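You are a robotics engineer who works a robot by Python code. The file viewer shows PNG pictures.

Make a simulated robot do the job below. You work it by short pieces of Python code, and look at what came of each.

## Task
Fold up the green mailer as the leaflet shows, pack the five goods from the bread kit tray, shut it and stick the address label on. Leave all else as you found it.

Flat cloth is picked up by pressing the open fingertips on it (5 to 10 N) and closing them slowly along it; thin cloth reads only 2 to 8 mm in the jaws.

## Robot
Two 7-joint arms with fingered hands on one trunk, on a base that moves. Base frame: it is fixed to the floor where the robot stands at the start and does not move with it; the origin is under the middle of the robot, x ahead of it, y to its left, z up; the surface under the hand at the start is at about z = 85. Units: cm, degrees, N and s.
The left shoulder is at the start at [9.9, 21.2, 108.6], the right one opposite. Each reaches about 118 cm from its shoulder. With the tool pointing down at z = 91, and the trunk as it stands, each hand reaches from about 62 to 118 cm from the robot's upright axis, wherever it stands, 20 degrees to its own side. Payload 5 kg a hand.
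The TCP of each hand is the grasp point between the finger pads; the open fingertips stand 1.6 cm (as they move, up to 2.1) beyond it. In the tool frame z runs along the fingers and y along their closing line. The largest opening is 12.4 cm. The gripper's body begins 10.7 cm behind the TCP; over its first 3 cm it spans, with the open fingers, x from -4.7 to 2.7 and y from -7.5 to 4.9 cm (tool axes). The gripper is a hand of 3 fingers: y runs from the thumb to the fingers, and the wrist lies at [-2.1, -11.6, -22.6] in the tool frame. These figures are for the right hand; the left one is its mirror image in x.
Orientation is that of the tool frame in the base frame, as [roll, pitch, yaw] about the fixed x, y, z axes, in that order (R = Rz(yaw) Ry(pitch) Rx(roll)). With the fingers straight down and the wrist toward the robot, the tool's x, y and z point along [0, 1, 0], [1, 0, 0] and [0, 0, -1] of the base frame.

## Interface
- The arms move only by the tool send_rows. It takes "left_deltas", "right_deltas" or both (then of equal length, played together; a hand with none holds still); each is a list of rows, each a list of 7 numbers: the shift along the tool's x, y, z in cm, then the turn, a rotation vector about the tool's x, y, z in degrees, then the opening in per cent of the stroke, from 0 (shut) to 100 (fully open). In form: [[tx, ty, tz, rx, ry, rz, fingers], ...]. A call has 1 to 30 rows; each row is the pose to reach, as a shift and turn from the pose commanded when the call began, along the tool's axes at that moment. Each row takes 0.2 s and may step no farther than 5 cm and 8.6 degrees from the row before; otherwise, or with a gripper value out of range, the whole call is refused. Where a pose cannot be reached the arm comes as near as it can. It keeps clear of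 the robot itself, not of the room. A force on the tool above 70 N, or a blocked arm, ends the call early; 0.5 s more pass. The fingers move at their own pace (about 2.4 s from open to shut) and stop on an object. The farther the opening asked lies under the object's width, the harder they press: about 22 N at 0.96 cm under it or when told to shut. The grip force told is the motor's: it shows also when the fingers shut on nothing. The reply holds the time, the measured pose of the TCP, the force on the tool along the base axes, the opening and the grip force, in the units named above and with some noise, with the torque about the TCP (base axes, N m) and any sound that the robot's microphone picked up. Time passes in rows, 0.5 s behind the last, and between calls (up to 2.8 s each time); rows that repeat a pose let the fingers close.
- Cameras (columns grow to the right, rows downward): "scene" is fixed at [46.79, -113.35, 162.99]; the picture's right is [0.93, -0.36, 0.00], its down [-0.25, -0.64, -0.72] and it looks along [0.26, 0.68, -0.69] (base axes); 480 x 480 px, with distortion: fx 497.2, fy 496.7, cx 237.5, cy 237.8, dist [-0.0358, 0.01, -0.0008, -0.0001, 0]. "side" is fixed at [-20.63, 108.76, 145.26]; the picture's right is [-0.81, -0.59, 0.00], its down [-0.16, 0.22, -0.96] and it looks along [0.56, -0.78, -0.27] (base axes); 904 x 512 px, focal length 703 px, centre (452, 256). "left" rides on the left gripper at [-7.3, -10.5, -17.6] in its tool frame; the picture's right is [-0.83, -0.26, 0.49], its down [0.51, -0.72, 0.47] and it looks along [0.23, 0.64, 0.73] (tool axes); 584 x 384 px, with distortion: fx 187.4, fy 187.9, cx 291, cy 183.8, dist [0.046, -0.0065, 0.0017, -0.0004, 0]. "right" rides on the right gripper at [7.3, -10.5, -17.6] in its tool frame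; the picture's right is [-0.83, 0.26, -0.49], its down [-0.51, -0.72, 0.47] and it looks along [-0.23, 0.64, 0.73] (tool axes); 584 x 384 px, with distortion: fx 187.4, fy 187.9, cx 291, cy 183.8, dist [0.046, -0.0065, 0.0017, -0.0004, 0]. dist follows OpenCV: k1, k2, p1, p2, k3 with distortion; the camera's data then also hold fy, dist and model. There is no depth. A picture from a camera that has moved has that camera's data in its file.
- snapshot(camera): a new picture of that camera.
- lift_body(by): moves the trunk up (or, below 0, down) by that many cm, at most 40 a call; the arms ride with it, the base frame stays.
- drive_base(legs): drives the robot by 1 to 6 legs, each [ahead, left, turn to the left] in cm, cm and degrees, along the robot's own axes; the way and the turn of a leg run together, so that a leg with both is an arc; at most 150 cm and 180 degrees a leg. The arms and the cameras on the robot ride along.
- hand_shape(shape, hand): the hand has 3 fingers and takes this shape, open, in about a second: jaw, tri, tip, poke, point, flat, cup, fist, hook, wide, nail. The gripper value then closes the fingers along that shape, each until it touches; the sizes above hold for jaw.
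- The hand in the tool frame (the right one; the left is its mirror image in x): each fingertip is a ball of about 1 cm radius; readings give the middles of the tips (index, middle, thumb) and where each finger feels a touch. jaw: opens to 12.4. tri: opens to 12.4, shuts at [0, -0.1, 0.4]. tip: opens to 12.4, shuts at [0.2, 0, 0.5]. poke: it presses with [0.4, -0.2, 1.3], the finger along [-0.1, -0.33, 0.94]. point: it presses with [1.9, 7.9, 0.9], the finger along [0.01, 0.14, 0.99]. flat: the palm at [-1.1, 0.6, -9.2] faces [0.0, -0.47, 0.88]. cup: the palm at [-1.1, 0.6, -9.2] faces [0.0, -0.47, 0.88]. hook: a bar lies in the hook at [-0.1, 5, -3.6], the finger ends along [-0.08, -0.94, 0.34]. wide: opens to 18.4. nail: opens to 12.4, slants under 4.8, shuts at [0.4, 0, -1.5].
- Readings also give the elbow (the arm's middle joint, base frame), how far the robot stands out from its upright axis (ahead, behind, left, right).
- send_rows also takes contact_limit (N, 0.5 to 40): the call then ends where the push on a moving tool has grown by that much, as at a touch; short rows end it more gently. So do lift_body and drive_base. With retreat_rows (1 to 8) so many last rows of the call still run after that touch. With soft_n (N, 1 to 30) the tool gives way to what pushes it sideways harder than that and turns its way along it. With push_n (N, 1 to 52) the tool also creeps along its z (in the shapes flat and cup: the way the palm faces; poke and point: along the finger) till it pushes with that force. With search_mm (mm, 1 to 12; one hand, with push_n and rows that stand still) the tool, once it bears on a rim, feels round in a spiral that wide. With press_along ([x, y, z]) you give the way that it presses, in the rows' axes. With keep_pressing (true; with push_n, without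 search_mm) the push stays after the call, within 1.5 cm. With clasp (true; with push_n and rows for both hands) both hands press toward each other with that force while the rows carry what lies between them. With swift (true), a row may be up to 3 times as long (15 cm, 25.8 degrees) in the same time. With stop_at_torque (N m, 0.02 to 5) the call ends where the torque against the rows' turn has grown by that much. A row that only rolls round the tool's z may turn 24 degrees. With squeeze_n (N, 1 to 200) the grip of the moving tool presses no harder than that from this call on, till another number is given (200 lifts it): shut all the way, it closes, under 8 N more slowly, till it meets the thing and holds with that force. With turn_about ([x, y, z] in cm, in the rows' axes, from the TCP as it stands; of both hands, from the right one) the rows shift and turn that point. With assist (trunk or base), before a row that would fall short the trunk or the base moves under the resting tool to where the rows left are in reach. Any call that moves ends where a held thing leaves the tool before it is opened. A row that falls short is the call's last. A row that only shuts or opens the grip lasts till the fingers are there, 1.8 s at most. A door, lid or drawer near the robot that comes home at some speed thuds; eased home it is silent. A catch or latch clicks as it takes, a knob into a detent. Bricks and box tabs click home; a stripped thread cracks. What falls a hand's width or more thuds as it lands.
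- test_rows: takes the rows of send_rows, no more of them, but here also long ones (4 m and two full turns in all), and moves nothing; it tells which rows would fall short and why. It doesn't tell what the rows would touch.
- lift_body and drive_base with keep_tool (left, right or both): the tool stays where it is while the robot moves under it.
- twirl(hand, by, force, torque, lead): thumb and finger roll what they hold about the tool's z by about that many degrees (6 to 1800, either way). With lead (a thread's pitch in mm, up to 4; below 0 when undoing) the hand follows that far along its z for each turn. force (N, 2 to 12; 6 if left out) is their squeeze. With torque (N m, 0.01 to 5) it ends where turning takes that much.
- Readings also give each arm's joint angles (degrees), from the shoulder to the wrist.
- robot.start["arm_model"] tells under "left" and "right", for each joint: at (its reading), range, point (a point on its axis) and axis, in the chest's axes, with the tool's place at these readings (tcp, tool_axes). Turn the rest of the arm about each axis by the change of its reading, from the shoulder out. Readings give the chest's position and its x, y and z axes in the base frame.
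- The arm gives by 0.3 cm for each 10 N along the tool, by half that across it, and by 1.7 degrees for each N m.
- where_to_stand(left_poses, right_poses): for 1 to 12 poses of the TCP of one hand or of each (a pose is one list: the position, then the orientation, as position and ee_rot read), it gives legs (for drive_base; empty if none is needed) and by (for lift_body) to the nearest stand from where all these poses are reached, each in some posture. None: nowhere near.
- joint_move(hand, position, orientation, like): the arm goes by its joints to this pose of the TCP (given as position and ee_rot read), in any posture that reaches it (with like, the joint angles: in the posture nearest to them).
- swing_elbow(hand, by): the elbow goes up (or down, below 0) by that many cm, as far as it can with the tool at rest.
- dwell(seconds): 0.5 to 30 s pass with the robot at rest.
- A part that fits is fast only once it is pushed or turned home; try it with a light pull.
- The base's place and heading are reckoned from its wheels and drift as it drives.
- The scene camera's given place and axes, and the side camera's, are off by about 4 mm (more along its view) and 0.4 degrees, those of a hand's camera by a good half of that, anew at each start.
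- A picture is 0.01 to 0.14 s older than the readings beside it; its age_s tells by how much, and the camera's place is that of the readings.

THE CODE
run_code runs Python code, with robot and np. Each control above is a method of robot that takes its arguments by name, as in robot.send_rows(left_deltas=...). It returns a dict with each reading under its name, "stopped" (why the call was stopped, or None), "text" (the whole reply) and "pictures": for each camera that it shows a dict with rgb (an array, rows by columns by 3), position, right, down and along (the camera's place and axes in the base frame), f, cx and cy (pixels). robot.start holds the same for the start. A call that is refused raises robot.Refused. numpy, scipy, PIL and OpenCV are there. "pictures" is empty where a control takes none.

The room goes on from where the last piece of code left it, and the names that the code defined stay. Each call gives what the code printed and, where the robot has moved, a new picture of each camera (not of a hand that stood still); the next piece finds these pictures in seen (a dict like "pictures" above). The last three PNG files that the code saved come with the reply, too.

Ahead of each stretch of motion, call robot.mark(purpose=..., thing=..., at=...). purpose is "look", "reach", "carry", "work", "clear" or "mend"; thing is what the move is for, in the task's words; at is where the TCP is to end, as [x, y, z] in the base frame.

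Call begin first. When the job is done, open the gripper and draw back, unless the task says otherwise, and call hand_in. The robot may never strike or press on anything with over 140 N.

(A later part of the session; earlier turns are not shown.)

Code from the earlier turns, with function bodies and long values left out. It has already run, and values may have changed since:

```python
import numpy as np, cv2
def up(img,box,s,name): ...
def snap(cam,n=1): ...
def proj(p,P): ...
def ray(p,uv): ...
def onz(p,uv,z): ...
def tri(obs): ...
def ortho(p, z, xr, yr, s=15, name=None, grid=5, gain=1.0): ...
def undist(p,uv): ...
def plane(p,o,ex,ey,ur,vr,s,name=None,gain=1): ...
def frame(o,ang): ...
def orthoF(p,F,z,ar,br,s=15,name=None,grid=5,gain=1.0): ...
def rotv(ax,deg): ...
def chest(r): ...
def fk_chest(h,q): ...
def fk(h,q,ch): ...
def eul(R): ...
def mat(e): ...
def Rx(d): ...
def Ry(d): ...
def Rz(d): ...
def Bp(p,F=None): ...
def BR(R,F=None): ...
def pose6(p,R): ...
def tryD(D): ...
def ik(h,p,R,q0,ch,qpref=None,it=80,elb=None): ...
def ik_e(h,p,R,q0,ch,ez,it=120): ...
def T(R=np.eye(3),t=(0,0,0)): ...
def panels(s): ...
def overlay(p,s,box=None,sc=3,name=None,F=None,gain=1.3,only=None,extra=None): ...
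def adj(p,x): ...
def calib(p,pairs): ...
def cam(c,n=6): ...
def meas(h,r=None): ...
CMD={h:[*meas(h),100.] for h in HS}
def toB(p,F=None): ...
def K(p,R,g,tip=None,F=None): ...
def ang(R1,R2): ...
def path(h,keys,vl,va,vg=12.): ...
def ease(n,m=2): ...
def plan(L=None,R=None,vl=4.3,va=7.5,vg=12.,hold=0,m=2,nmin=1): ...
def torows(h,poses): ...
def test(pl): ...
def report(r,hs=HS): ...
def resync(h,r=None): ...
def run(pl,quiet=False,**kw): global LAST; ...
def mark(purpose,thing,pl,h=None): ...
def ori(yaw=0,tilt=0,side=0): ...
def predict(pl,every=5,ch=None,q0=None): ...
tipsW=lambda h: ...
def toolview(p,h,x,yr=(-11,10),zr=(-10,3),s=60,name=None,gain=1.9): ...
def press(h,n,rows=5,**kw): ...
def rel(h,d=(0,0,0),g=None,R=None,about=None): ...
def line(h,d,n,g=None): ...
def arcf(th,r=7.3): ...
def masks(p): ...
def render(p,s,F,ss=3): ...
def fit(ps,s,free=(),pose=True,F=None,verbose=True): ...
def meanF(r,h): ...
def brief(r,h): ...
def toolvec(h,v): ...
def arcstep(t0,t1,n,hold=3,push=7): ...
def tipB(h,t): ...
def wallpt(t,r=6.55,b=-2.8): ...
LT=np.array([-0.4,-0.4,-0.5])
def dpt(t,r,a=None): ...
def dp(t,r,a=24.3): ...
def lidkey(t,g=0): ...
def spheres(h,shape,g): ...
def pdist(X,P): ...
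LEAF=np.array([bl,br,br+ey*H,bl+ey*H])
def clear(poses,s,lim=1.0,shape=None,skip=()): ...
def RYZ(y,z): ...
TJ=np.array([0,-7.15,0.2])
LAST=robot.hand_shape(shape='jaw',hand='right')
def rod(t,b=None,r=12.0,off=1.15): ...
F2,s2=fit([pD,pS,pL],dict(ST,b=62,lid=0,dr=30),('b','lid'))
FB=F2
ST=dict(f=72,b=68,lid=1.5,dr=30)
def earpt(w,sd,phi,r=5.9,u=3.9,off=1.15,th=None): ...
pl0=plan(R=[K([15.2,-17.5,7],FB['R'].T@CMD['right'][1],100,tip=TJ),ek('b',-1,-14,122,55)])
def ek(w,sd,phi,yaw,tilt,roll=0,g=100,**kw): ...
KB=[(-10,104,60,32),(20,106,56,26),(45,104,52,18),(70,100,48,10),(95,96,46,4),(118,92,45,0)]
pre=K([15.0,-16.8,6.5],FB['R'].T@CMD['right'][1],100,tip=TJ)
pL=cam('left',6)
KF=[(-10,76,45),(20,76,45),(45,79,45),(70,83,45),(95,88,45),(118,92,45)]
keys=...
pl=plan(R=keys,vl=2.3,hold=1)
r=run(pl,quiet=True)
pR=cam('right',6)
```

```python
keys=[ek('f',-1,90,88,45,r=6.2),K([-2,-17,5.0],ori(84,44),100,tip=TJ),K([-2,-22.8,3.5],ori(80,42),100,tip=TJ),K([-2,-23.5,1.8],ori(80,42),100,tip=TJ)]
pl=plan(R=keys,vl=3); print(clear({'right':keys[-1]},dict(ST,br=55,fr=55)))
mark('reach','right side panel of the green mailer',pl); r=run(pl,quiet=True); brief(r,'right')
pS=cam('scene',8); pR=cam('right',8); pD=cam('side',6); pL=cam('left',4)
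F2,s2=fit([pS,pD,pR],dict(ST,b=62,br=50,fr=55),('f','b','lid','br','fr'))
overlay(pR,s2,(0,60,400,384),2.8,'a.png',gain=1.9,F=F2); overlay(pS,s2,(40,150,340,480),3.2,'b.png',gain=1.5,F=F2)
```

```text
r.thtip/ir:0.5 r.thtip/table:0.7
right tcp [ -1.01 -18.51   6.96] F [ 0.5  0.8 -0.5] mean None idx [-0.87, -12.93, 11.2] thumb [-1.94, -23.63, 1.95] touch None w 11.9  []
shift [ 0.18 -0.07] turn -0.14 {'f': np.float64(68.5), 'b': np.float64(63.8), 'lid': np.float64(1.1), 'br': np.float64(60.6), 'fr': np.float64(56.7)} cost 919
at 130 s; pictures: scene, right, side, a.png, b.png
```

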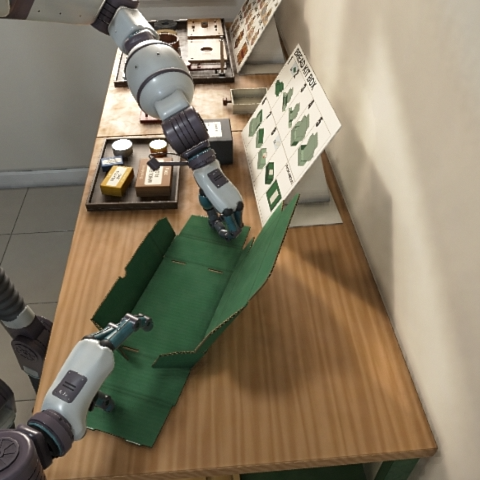

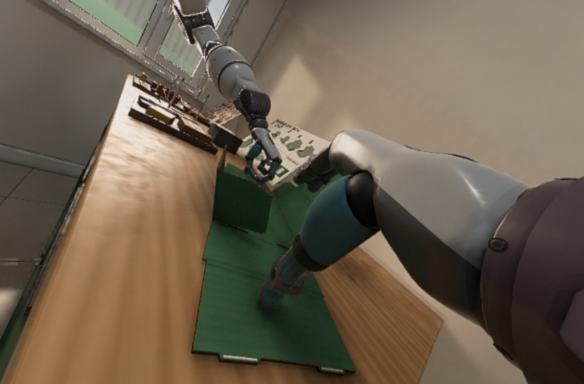

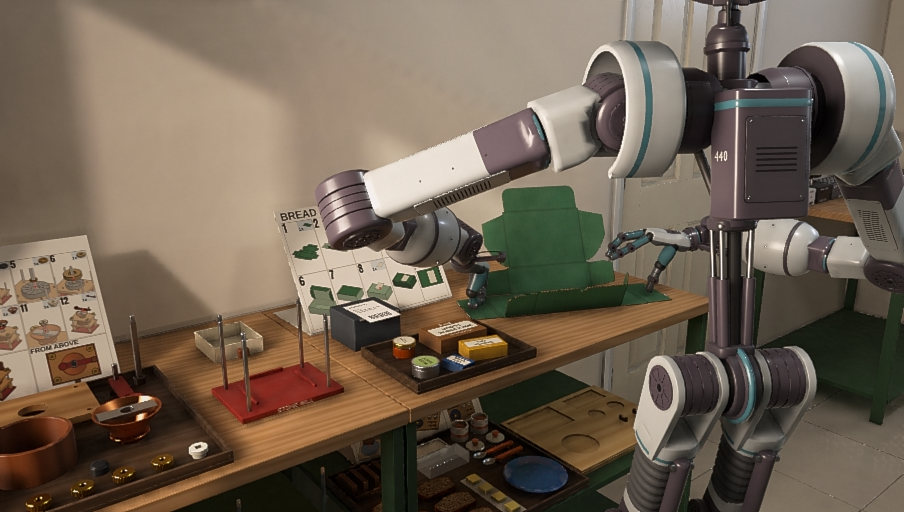

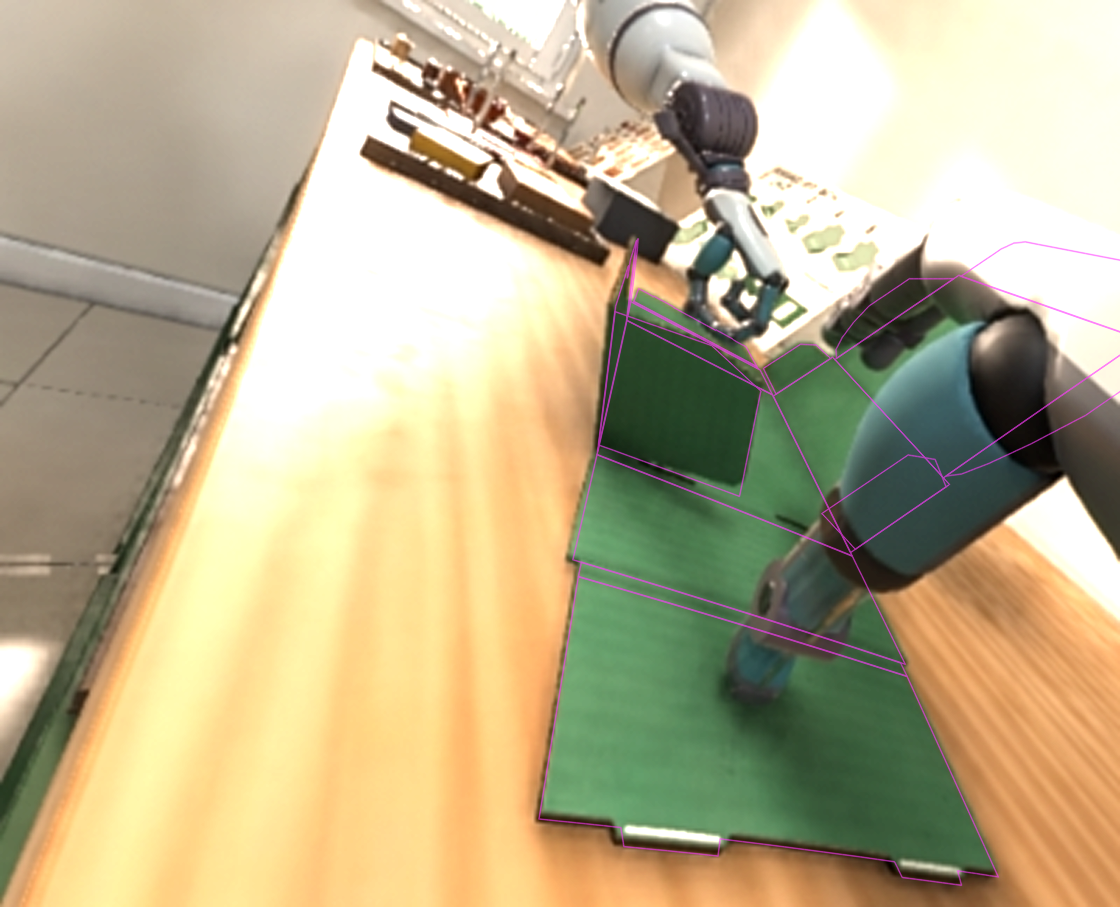

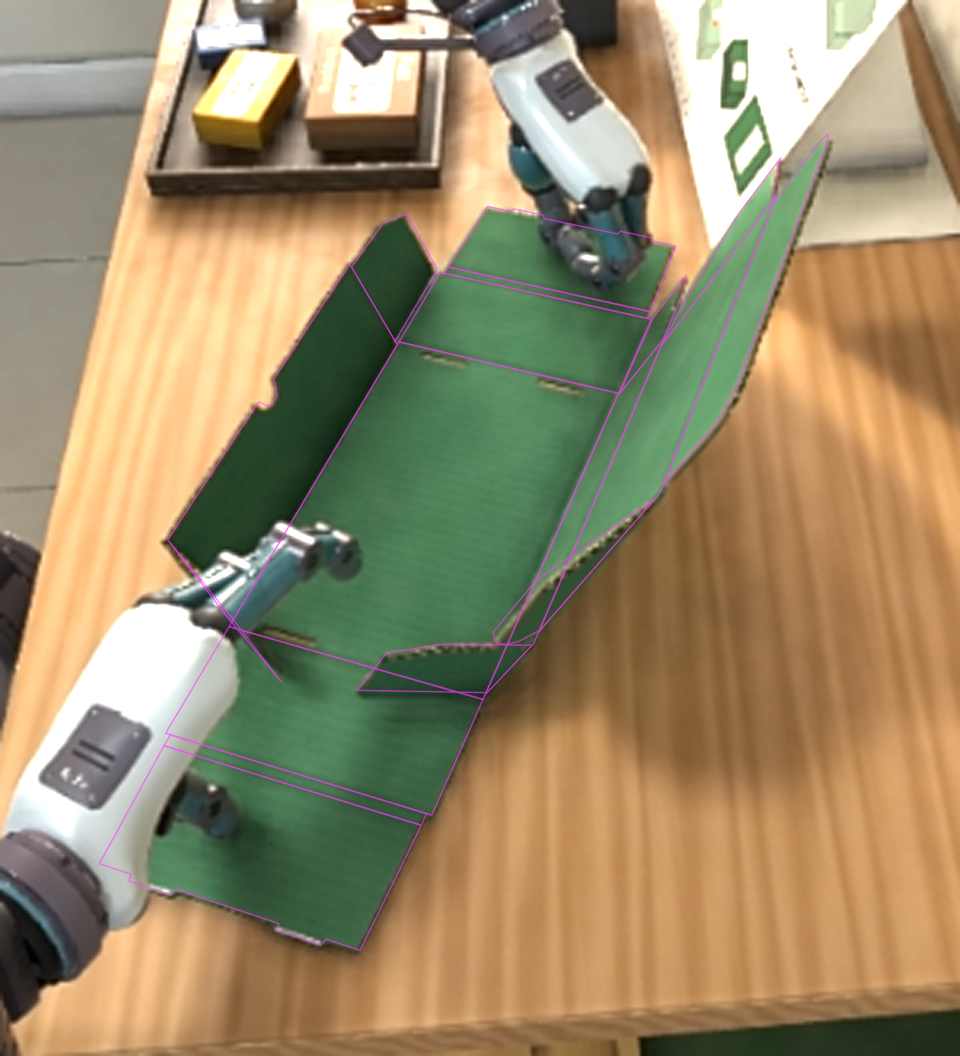

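```python
FB=F2; ST=dict(f=68.5,b=64,lid=1,dr=30,br=60,fr=57)
print(np.array([toB(x) for x in LEAF]).round(1))
resync('right')
robot.mark(purpose='work',thing='hold the green mailer down',at=[round(float(x),1) for x in Bp([-1,-18.5,6.2])])
r=run({'right':[rel('right',[0,0,-0.4])]*4},quiet=True,push_n=14,keep_pressing=True,press_along=toolvec('right',[0,0,-1])); brief(r,'right')
TI=np.array([-0.15,6.68,0.35])
def ekl(phi,yaw,tilt): return K(earpt('f',1,phi),ori(yaw,tilt),100,tip=TJ)
def eki(phi,yaw,tilt,side=0,r=6.1,u=4.0,off=1.2): return K(earpt('b',1,phi,r=r,u=u,off=off),Rx(-side)@ori(yaw,tilt),100,tip=TI)
KFL=[(-12,-68,38),(20,-70,38),(45,-74,38),(70,-78,38),(95,-82,38),(118,-86,38)]
for k in KFL: print('f',k[0],clear({'left':ekl(*k)},dict(ST,fl=max(k[0],0))))
KBL=[(-16,-30,-5,22),(20,-32,-5,22),(45,-35,-5,22),(70,-38,-5,22),(95,-40,-5,22),(118,-42,-5,22)]
for k in KBL: print('b',k[0],clear({'left':eki(*k)},dict(ST,fl=58,bl=max(k[0],0))))
resync('left')
keys=[K([2,23.5,2.5],ori(-28,8),20,tip=LT),K([-9.5,23,4.2],ori(-58,32),95,tip=TJ),K([-11.9,20.3,3.4],ori(-66,38),100,tip=TJ)]+[ekl(*k) for k in KFL]
pl=plan(L=keys,vl=2.5,vg=11,hold=1); print([clear({'left':k},ST,lim=0.5) for k in pl['left'][1:16]]); predict(pl,4); test(pl)
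```

```text
[[-6.9 65.9  0.2]
 [10.2 27.3  0.2]
 [24.6 33.7 25.4]
 [ 7.5 72.3 25.4]]
right tcp [ -1.39 -18.61   6.34] F [-1.1 -2.3 17.1] mean [-0.34 -2.55 15.91] idx [-1.22, -12.91, 10.4] thumb [-2.31, -23.82, 1.61] touch [None, None, [0.44, -8.12, 1.12]] w 11.72  []
f -12 l.th1/fl:0.9
f 20 l.thtip/fl:-0.0
f 45 l.thtip/fl:-0.0
f 70 l.thtip/fl:-0.0
f 95 l.thtip/fl:0.0
f 118 l.thtip/fl:0.0
b -16 l.idx2/bl:0.6 l.thtip/il:-0.1 l.thtip/table:0.1
b 20 l.idx1/bl:-0.5
b 45 l.idx1/bl:-0.2
b 70 l.idx1/bl:0.1
b 95 l.idxtip/bl:0.1
b 118 l.idxtip/bl:0.1
['', '', '', '', '', '', '', '', '', '', '', '', 'l.th1/fl:-0.3', 'l.th1/fl:0.3', '']
left 3 tcp [ 2.3 23.5  3.3] q [ 16.  77. -39. 121.  35. -28.  36.] elb [-40.  61.  39.] wr [-10.  33.  24.] 
left 7 tcp [-1.9 20.9  7. ] q [  9.  85. -38. 123.  30.  -5.  35.] elb [-42.  63.  45.] wr [-14.  36.  24.] 
left 11 tcp [-9.5 15.8  8. ] q [  6.  85. -42. 121.  17.  23.  34.] elb [-42.  63.  45.] wr [-17.  38.  19.] 
left 15 tcp [-4.4 11.3  9.7] q [ 30.  77. -56. 116. -15.  28.  67.] elb [-38.  61.  40.] wr [-8. 34. 20.] 
left 19 tcp [-3.6  4.6 10.4] q [ 43.  68. -64. 112. -30.  35.  81.] elb [-32.  57.  36.] wr [-3. 28. 21.] 
left 20 tcp [-3.6  4.6 10.4] q [ 43.  68. -64. 112. -30.  35.  81.] elb [-32.  57.  36.] wr [-3. 28. 21.] 
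n 21 test: every row is in reach
left fingertips at the last pose, as now bent (base frame): [[58.0, -42.9, 96.5], [61.9, -40.8, 100.3], [59.2, -42.3, 95.8]]
at 132 s; pictures: scene, right, side
```

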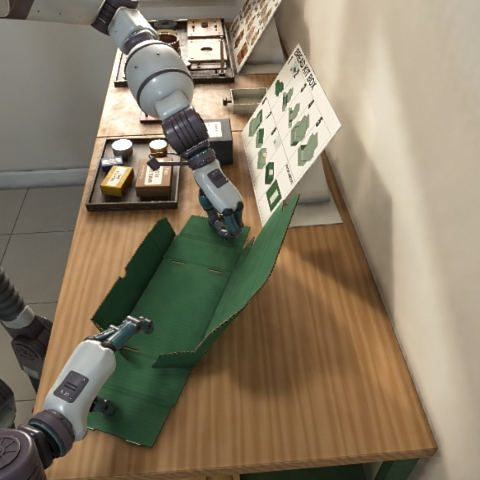

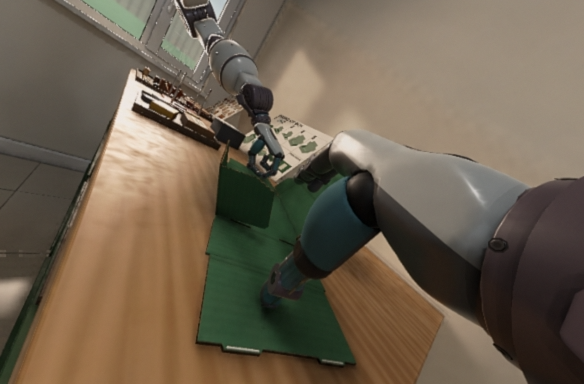

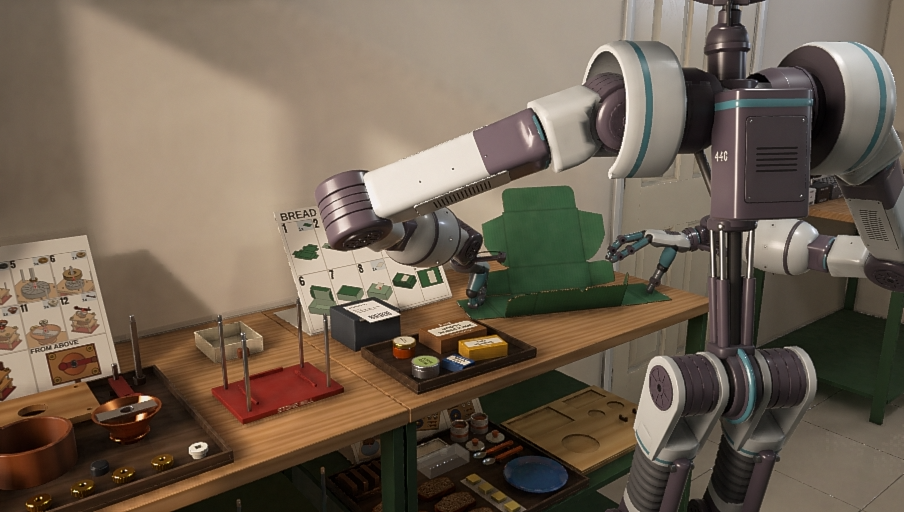

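```python
KFL=[(-12,-40,19),(20,-42,19),(45,-46,18),(70,-50,17),(95,-54,16),(118,-58,15)]
def ekl(phi,yaw,tilt): return K(earpt('f',1,phi,off=1.15+np.interp(phi,[0,90],[0.35,0]),r=6.1),ori(yaw,tilt),100,tip=TJ)
for k in KFL: print('f',k[0],clear({'left':ekl(*k)},dict(ST,fl=max(k[0],0))))
KBL=[(-18,-30,-11,20),(20,-32,-10,20),(45,-35,-8,18),(70,-38,-6,16),(95,-40,-4,14),(118,-42,-2,12)]
for k in KBL: print('b',k[0],clear({'left':eki(*k)},dict(ST,fl=58,bl=max(k[0],0))))
keys=[K([2,24,2.5],ori(-26,8),20,tip=LT),K([-9.5,24,4.0],ori(-34,16),95,tip=TJ),K([-12.6,21.3,3.6],ori(-39,19),100,tip=TJ)]+[ekl(*k) for k in KFL]
plF=plan(L=keys,vl=2.5,vg=11,hold=1); print([clear({'left':k},ST,lim=0.5) for k in plF['left'][1:15]]); predict(plF,4); test(plF)
```

```text
f -12 
f 20 l.th1/fl:0.1
f 45 l.thtip/fl:0.2
f 70 l.thtip/fl:0.1
f 95 l.thtip/fl:0.0
f 118 l.thtip/fl:0.0
b -18 
b 20 l.idx1/bl:-0.4
b 45 l.idx1/bl:-0.3
b 70 l.idx1/bl:-0.1
b 95 l.idxtip/bl:0.1
b 118 l.idxtip/bl:0.1
['', '', '', '', '', '', '', '', '', '', '', '', '', 'l.thtip/fl:-1.0']
left 3 tcp [ 2.4 24.   3. ] q [ 15.  76. -37. 121.  31. -31.  40.] elb [-41.  61.  39.] wr [-10.  33.  23.] 
left 7 tcp [-0.5 22.4  5.5] q [  9.  80. -34. 126.  24. -27.  48.] elb [-42.  62.  42.] wr [-14.  32.  25.] 
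left 11 tcp [-7.3 17.4  6.1] q [ -7.  82. -26. 133.   0. -20.  62.] elb [-44.  62.  43.] wr [-20.  31.  24.] 
left 15 tcp [-2.1 12.9  7.2] q [ 23.  76. -47. 128.  30. -22.  33.] elb [-39.  61.  39.] wr [-14.  27.  25.] 
left 19 tcp [0.1 5.  8.1] q [ 43.  67. -61. 124.  54. -30.   7.] elb [-32.  57.  35.] wr [-7. 20. 27.] 
left 21 tcp [-0.2  4.2  8. ] q [ 44.  66. -62. 124.  55. -30.   6.] elb [-31.  56.  35.] wr [-7. 20. 27.] 
n 22 test: every row is in reach
left fingertips at the last pose, as now bent (base frame): [[60.0, -46.1, 94.1], [62.2, -44.3, 99.2], [60.8, -45.0, 94.0]]
at 132 s; pictures: scene, side
```

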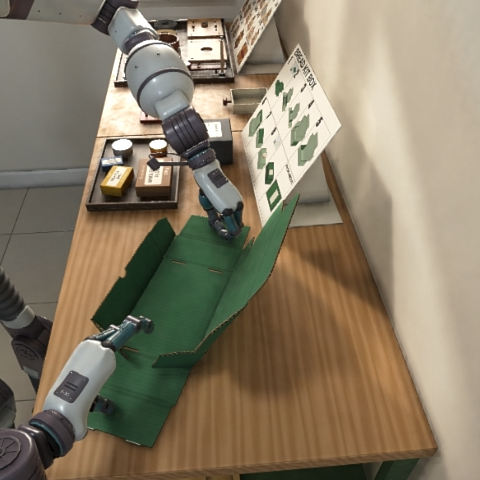

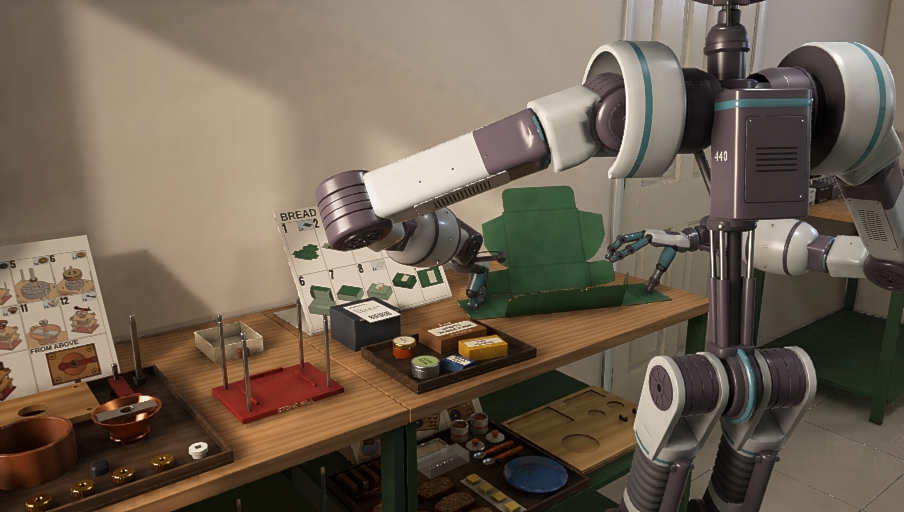

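```python
mark('work','left front ear of the green mailer',plF); r=run(plF,quiet=True); brief(r,'left'); print(r['left_joint angles'])
pS1=cam('scene',3)
keys=[K(earpt('f',1,88,r=6.5),ori(-52,14),100,tip=TJ),K([6,11,8.2],Rx(-6)@ori(-44,6),100,tip=TI),K([7.5,20.5,6.5],Rx(-15)@ori(-34,-5),100,tip=TI),K([11.3,21.6,4.4],Rx(-20)@ori(-30,-11),100,tip=TI),K([12.8,20,3.4],Rx(-20)@ori(-30,-11),100,tip=TI)]+[eki(*k) for k in KBL]
pl=plan(L=keys,vl=2.6,hold=1); chk=[clear({'left':k},dict(ST,fl=58),lim=0.5) for k in pl['left'][2:17]]; print(chk); predict(pl,5)
if not any('leaflet' in c or 'table' in c or '/dl' in c for c in chk):
    mark('work','left back ear of the green mailer',pl); r=run(pl,quiet=True); brief(r,'left'); brief(r,'right')
    overlay(pS1,dict(ST,fl=118),(100,170,300,330),4.5,'a.png',gain=1.6); overlay(cam('scene',3),dict(ST,fl=58,bl=118),(100,170,300,330),4.5,'b.png',gain=1.6)
```

```text
left tcp [0.13 4.22 7.25] F [ 0.  -1.  -0.9] mean None idx [3.8, -1.68, 8.79] thumb [-3.59, 10.06, 5.19] touch None w 12.37  []
[39.5, 64.4, -57.2, 123.8, 54.8, -32.1, 4.8]
['l.th1/fl:-0.3', 'l.thtip/fl:-0.1', '', '', '', '', '', '', '', '', 'l.idx2/bl:0.3', 'l.idxtip/bl:-0.8', '', '', '']
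left 4 tcp [ 1.2 14.3  7.5] q [ 36.  74. -54. 123.  57. -29.  13.] elb [-36.  60.  39.] wr [-7. 28. 27.] 
left 9 tcp [ 4.4 25.2  5.4] q [ 39.  77. -54. 109.  89. -34.  -1.] elb [-36.  61.  41.] wr [-1. 38. 26.] 
left 14 tcp [ 1.6 21.4  5.1] q [ 38.  77. -56. 114.  82. -31.   3.] elb [-37.  61.  41.] wr [-4. 35. 26.] 
left 19 tcp [-0.5 14.7  6. ] q [ 37.  74. -56. 122.  62. -32.  14.] elb [-36.  60.  39.] wr [-7. 28. 27.] 
left tcp [-0.7  14.95  6.04] F [1.7 1.2 0.6] mean None idx [4.42, 10.4, 6.43] thumb [-6.16, 19.7, 5.14] touch [[-0.48, 7.96, 1.03], None, None] w 12.13  []
right tcp [ -1.24 -18.34   5.99] F [-0.9  1.7 13.6] mean None idx [-1.08, -12.67, 10.1] thumb [-2.19, -23.51, 1.35] touch [None, None, [0.62, -8.25, 0.51]] w 11.88  []
at 142 s; pictures: scene, right, left, side, a.png, b.png
```

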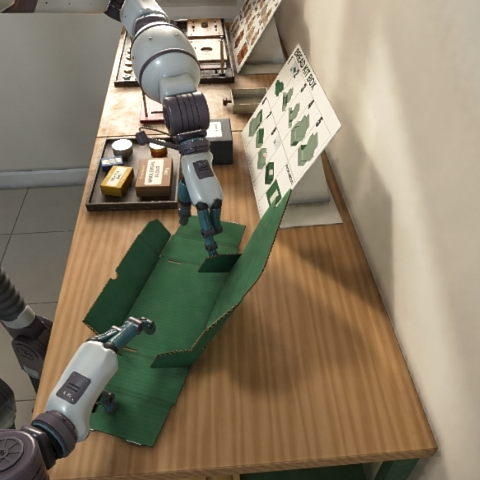

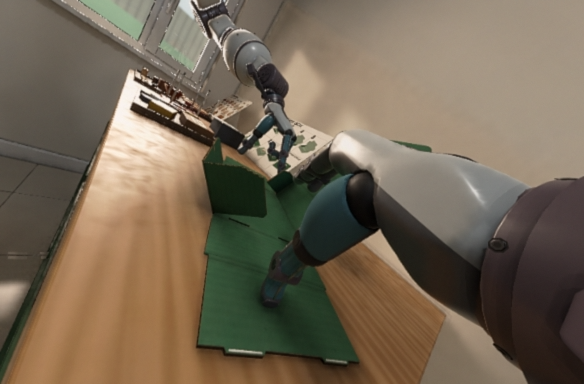

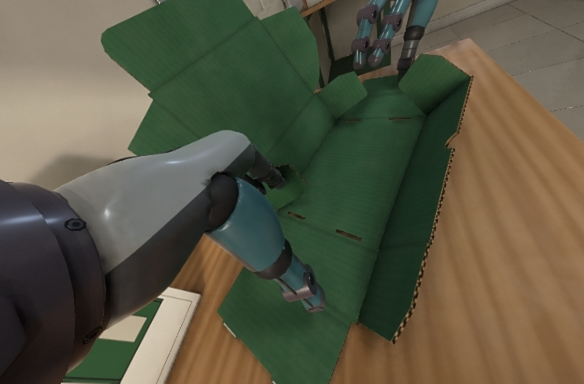

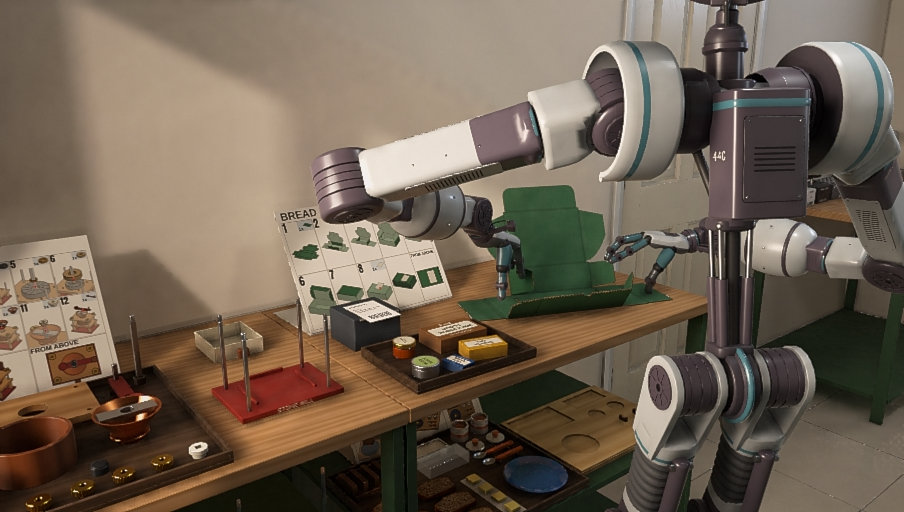

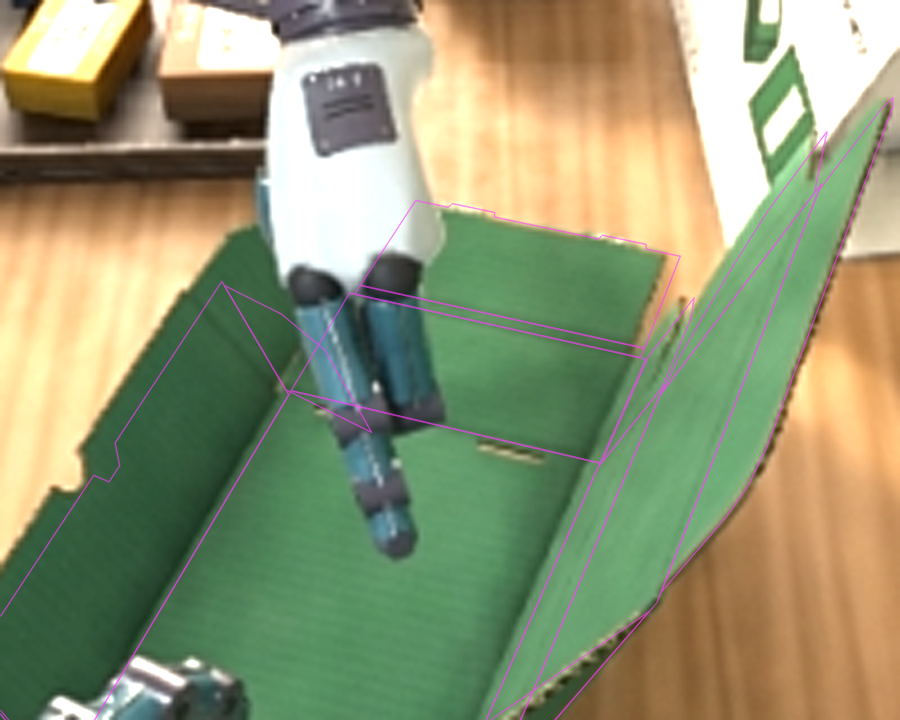

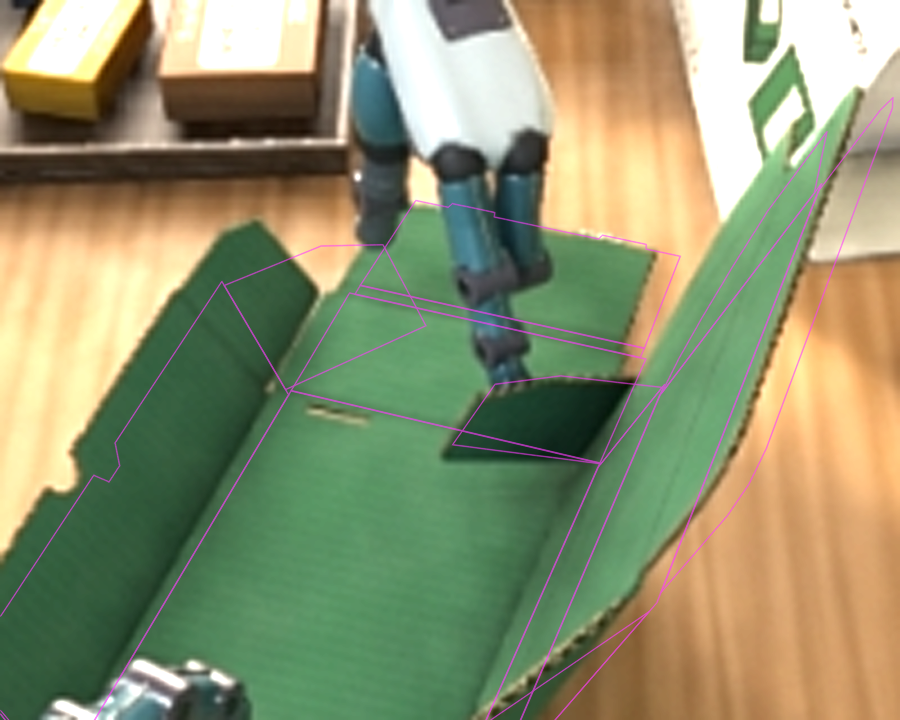

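```python
pS=cam('scene',8); pL=cam('left',8); pD=cam('side',6); pR=cam('right',6)
F2,s2=fit([pS,pD,pL,pR],dict(ST,f=50,b=67,bl=118),('f','b','fl','fr'))
overlay(pL,s2,(100,0,520,384),2.6,'a.png',gain=1.8,F=F2)
```

```text
shift [-0.58 -0.04] turn 1.37 {'f': np.float64(56.2), 'b': np.float64(65.4), 'fl': np.float64(-0.8), 'fr': np.float64(61.5)} cost 1496
at 142 s; pictures: a.png
```

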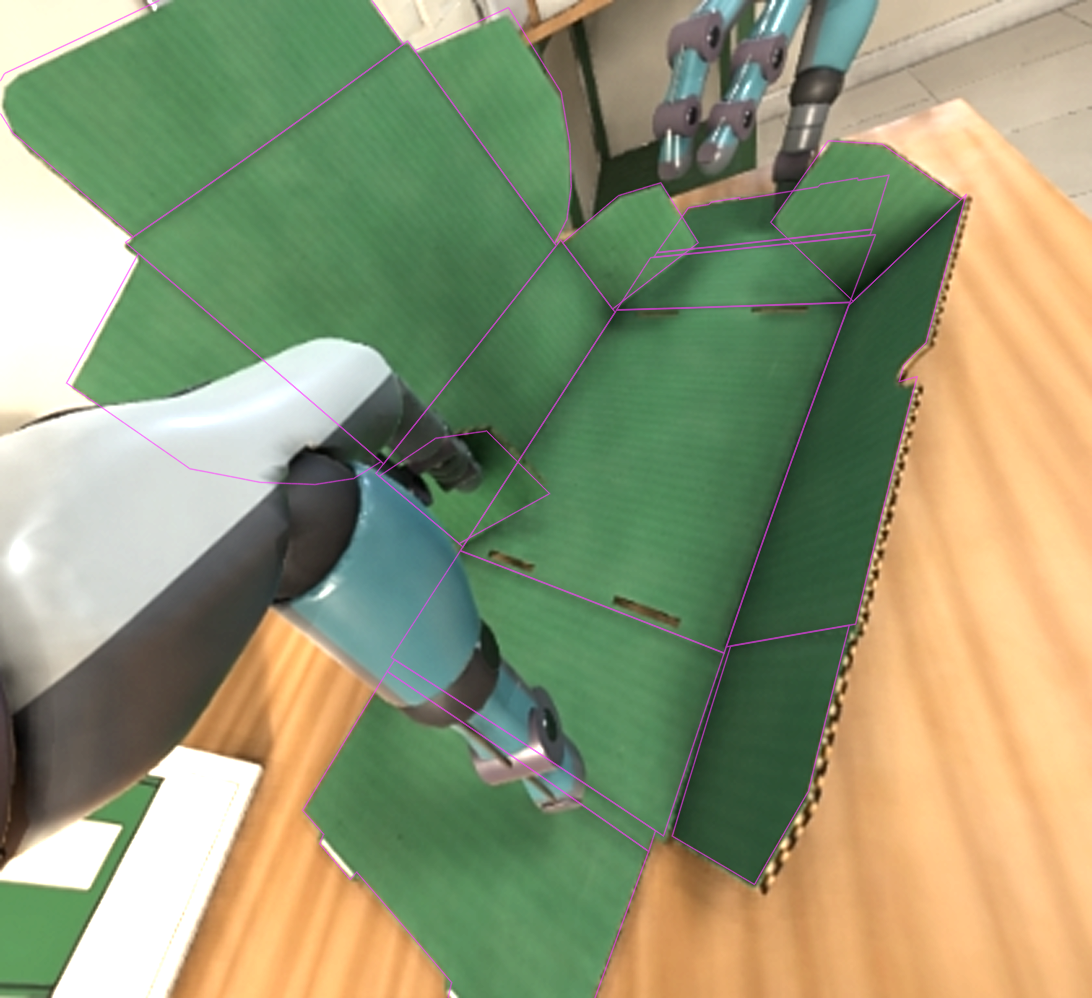

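```python
FB=F2
ST=dict(f=56,b=65,lid=1,dr=30,br=60,fr=61,bl=118,fl=0)
ps=cam('scene'); pd=cam('side'); pl_=cam('left'); pr_=cam('right')
from PIL import Image
Image.fromarray(np.clip(ps['rgb'],0,255).astype(np.uint8)).resize((1200,1200),Image.LANCZOS).save('a.png')
Image.fromarray(np.clip(pd['rgb'],0,255).astype(np.uint8)).resize((1808,1024),Image.LANCZOS).save('b.png')
im=np.vstack([np.clip(pl_['rgb'],0,255).astype(np.uint8),np.clip(pr_['rgb'],0,255).astype(np.uint8)])
Image.fromarray(im).resize((1168,1536),Image.LANCZOS).save('c.png')
```

```text
at 142 s; pictures: a.png, b.png, c.png
```

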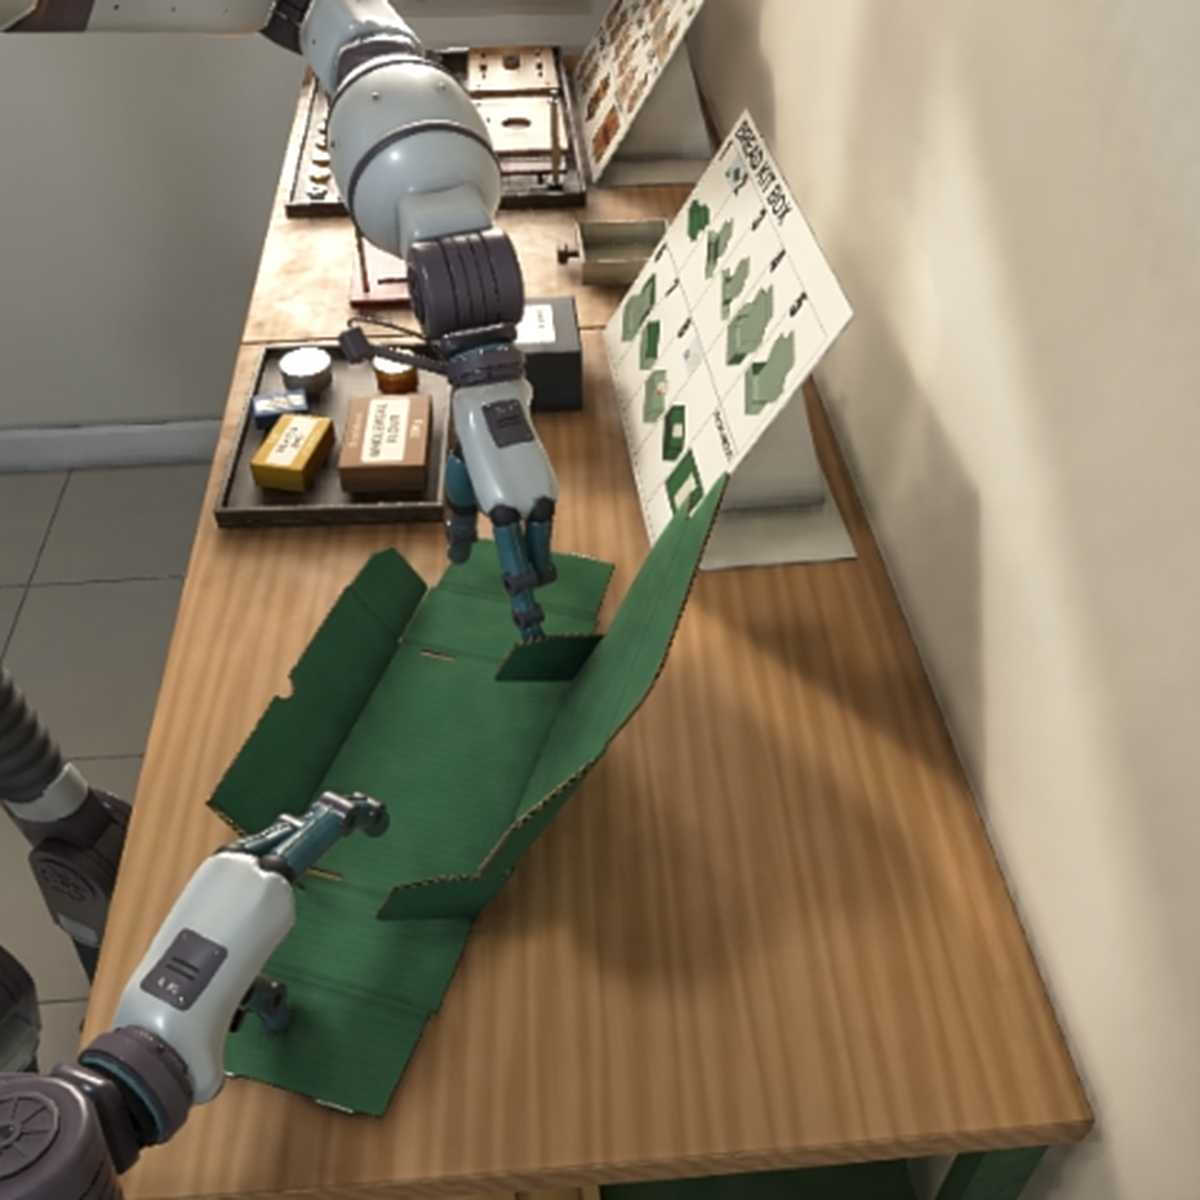

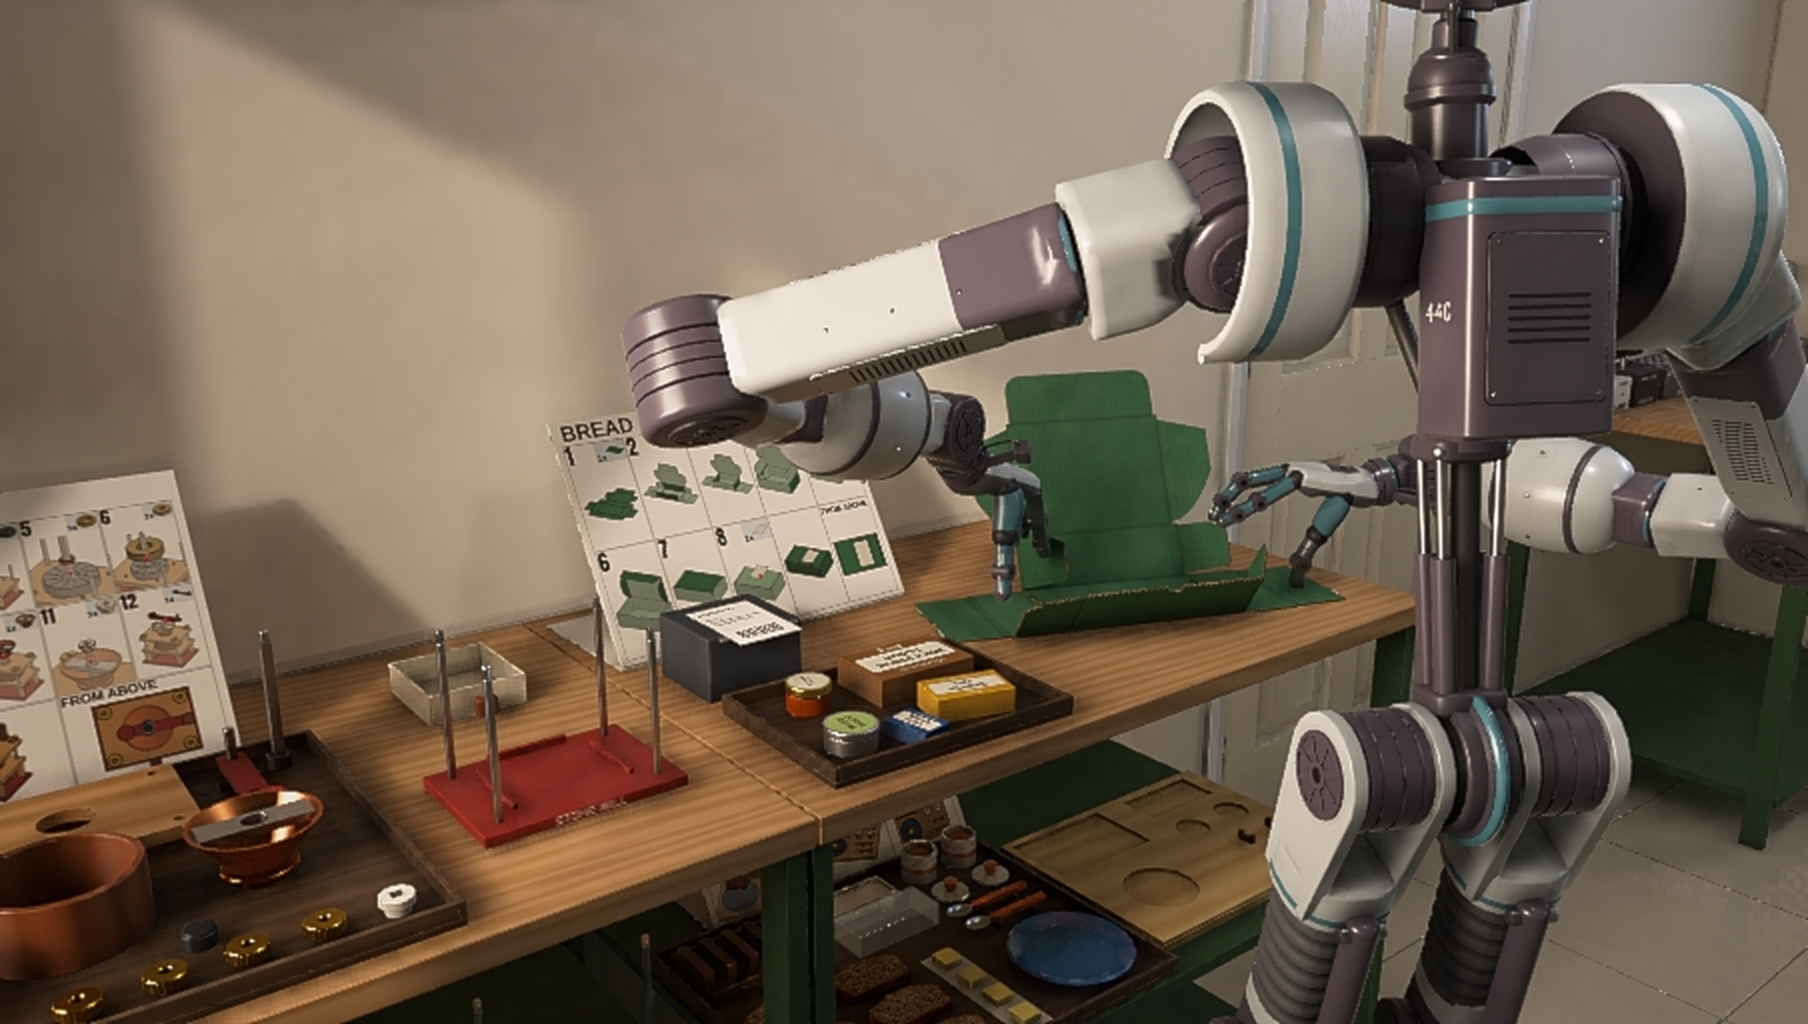

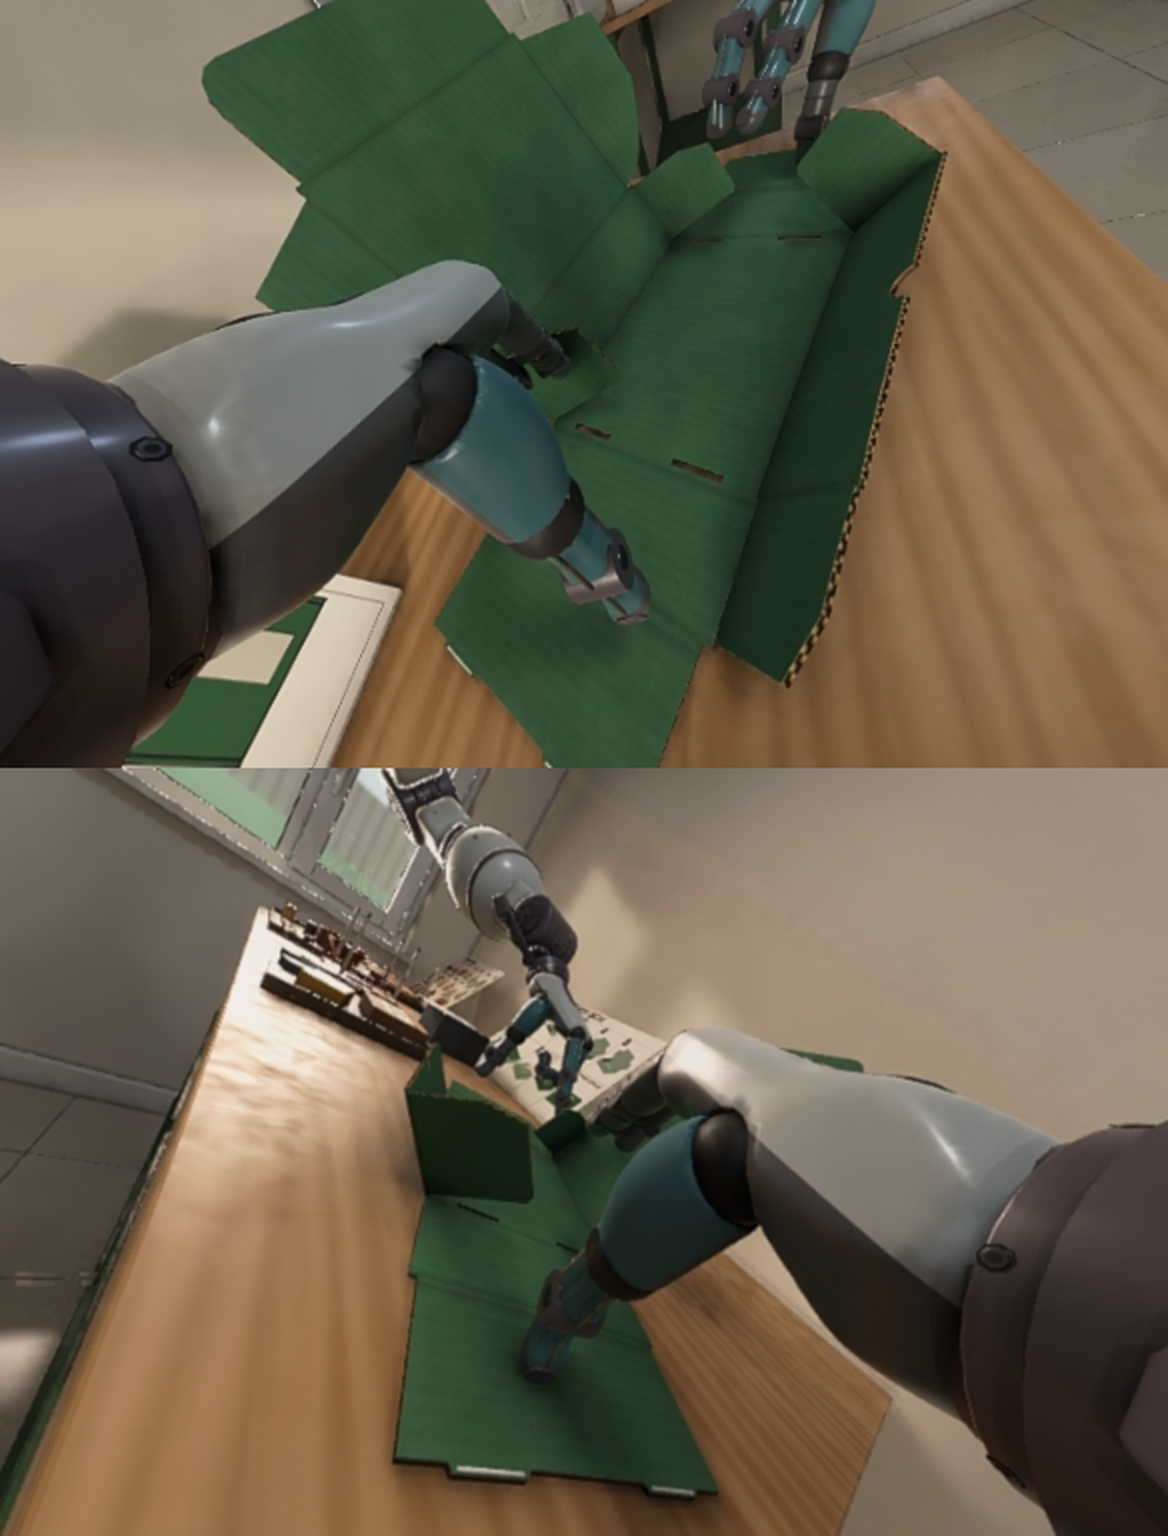

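```python
print(LAST['text'])
for k in KFL: print(toB(k[0]).round(1), eul(FB['R'].T@k[1]).round(0), k[2])
print(FB['R'].T@CMD['left'][1])
```

```text
clock: 142.0
left_position: [66.63, -37.51, 91.04]
left_ee_rot: [173.8, 8.9, 9.2]
left_wrist_force: [2.1, -0.1, 0.6]
left_torque: [0.0, -0.01, -0.01]
left_width: 12.13
left_gripper_force: 0.1
left_shape: nail
left_fingertips: [[0.05, 6.85, 0.34], [1.31, -0.44, -5.69], [-0.04, -7.29, 0.13]]
left_touch: [[-0.48, 7.96, 1.03], -, -]
left_joint angles: [36.6, 74.4, -55.2, 122.3, 62.4, -31.8, 13.8]
left_elbow: [67.38, 19.14, 123.8]
right_position: [45.58, -63.31, 90.99]
right_ee_rot: [139.6, -0.3, 131.9]
right_wrist_force: [0.3, 1.9, 13.6]
right_still pressing with: 14
right_torque: [-0.4, 0.63, -0.04]
right_width: 11.88
right_gripper_force: 0.1
right_shape: jaw
right_fingertips: [[0.83, 6.94, 0.51], [-1.52, 7.18, 0.56], [0.03, -7.0, 0.13]]
right_touch: [-, -, [0.62, -8.25, 0.51]]
right_joint angles: [26.6, 43.2, -34.6, 100.1, 119.7, -55.3, -80.9]
right_elbow: [-12.73, -68.79, 103.38]
left joints allow a turn about the tool's z of: [190.0, -140.0]
trunk travel left (down, up): [-55.3, 1.0]
robot x, y, heading: [13.47, -21.08, -44.3]
stands out: [59.2, 26.0, 75.4, 62.1]
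chest position: [12.63, -20.16, 137.34]
chest axes: [[0.705, -0.6909, -0.1604], [0.6999, 0.7143, -0.0005], [0.1149, -0.1119, 0.9871]]
Traceback (most recent call last):
  File "code66", line 2, in <module>
    for k in KFL: print(toB(k[0]).round(1), eul(FB['R'].T@k[1]).round(0), k[2])
                                                ~~~~~~~~~^~~~~
ValueError: matmul: Input operand 1 does not have enough dimensions (has 0, gufunc core with signature (n?,k),(k,m?)->(n?,m?) requires 1)
at 142 s; pictures: none, as the robot has not moved
```

```python
print(KFL)
ps=cam('scene',16); pd=cam('side',16)
def grid(p,box,sc,name,gain=1.3,step=10):
    x0,y0,x1,y1=box
    im=cv2.resize(np.clip(p['rgb'][y0:y1,x0:x1].astype(np.float32)*gain,0,255).astype(np.uint8),None,fx=sc,fy=sc,interpolation=cv2.INTER_CUBIC)
    for x in range((x0//step+1)*step,x1,step):
        X=int((x-x0+.5)*sc); cv2.line(im,(X,0),(X,10),(255,255,0),1); cv2.putText(im,str(x),(X-14,24),0,.45,(255,255,0),1)
        for y in range((y0//step+1)*step,y1,step): cv2.circle(im,(X,int((y-y0+.5)*sc)),1,(0,255,255),-1)
    for y in range((y0//step+1)*step,y1,step):
        Y=int((y-y0+.5)*sc); cv2.putText(im,str(y),(2,Y+4),0,.45,(255,255,0),1)
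    Image.fromarray(im).save(name)
grid(ps,(80,110,240,220),9,'a.png'); grid(pd,(320,285,545,400),7,'b.png',1.6)
```

```text
[(-12, -40, 19), (20, -42, 19), (45, -46, 18), (70, -50, 17), (95, -54, 16), (118, -58, 15)]
at 142 s; pictures: a.png, b.png
```

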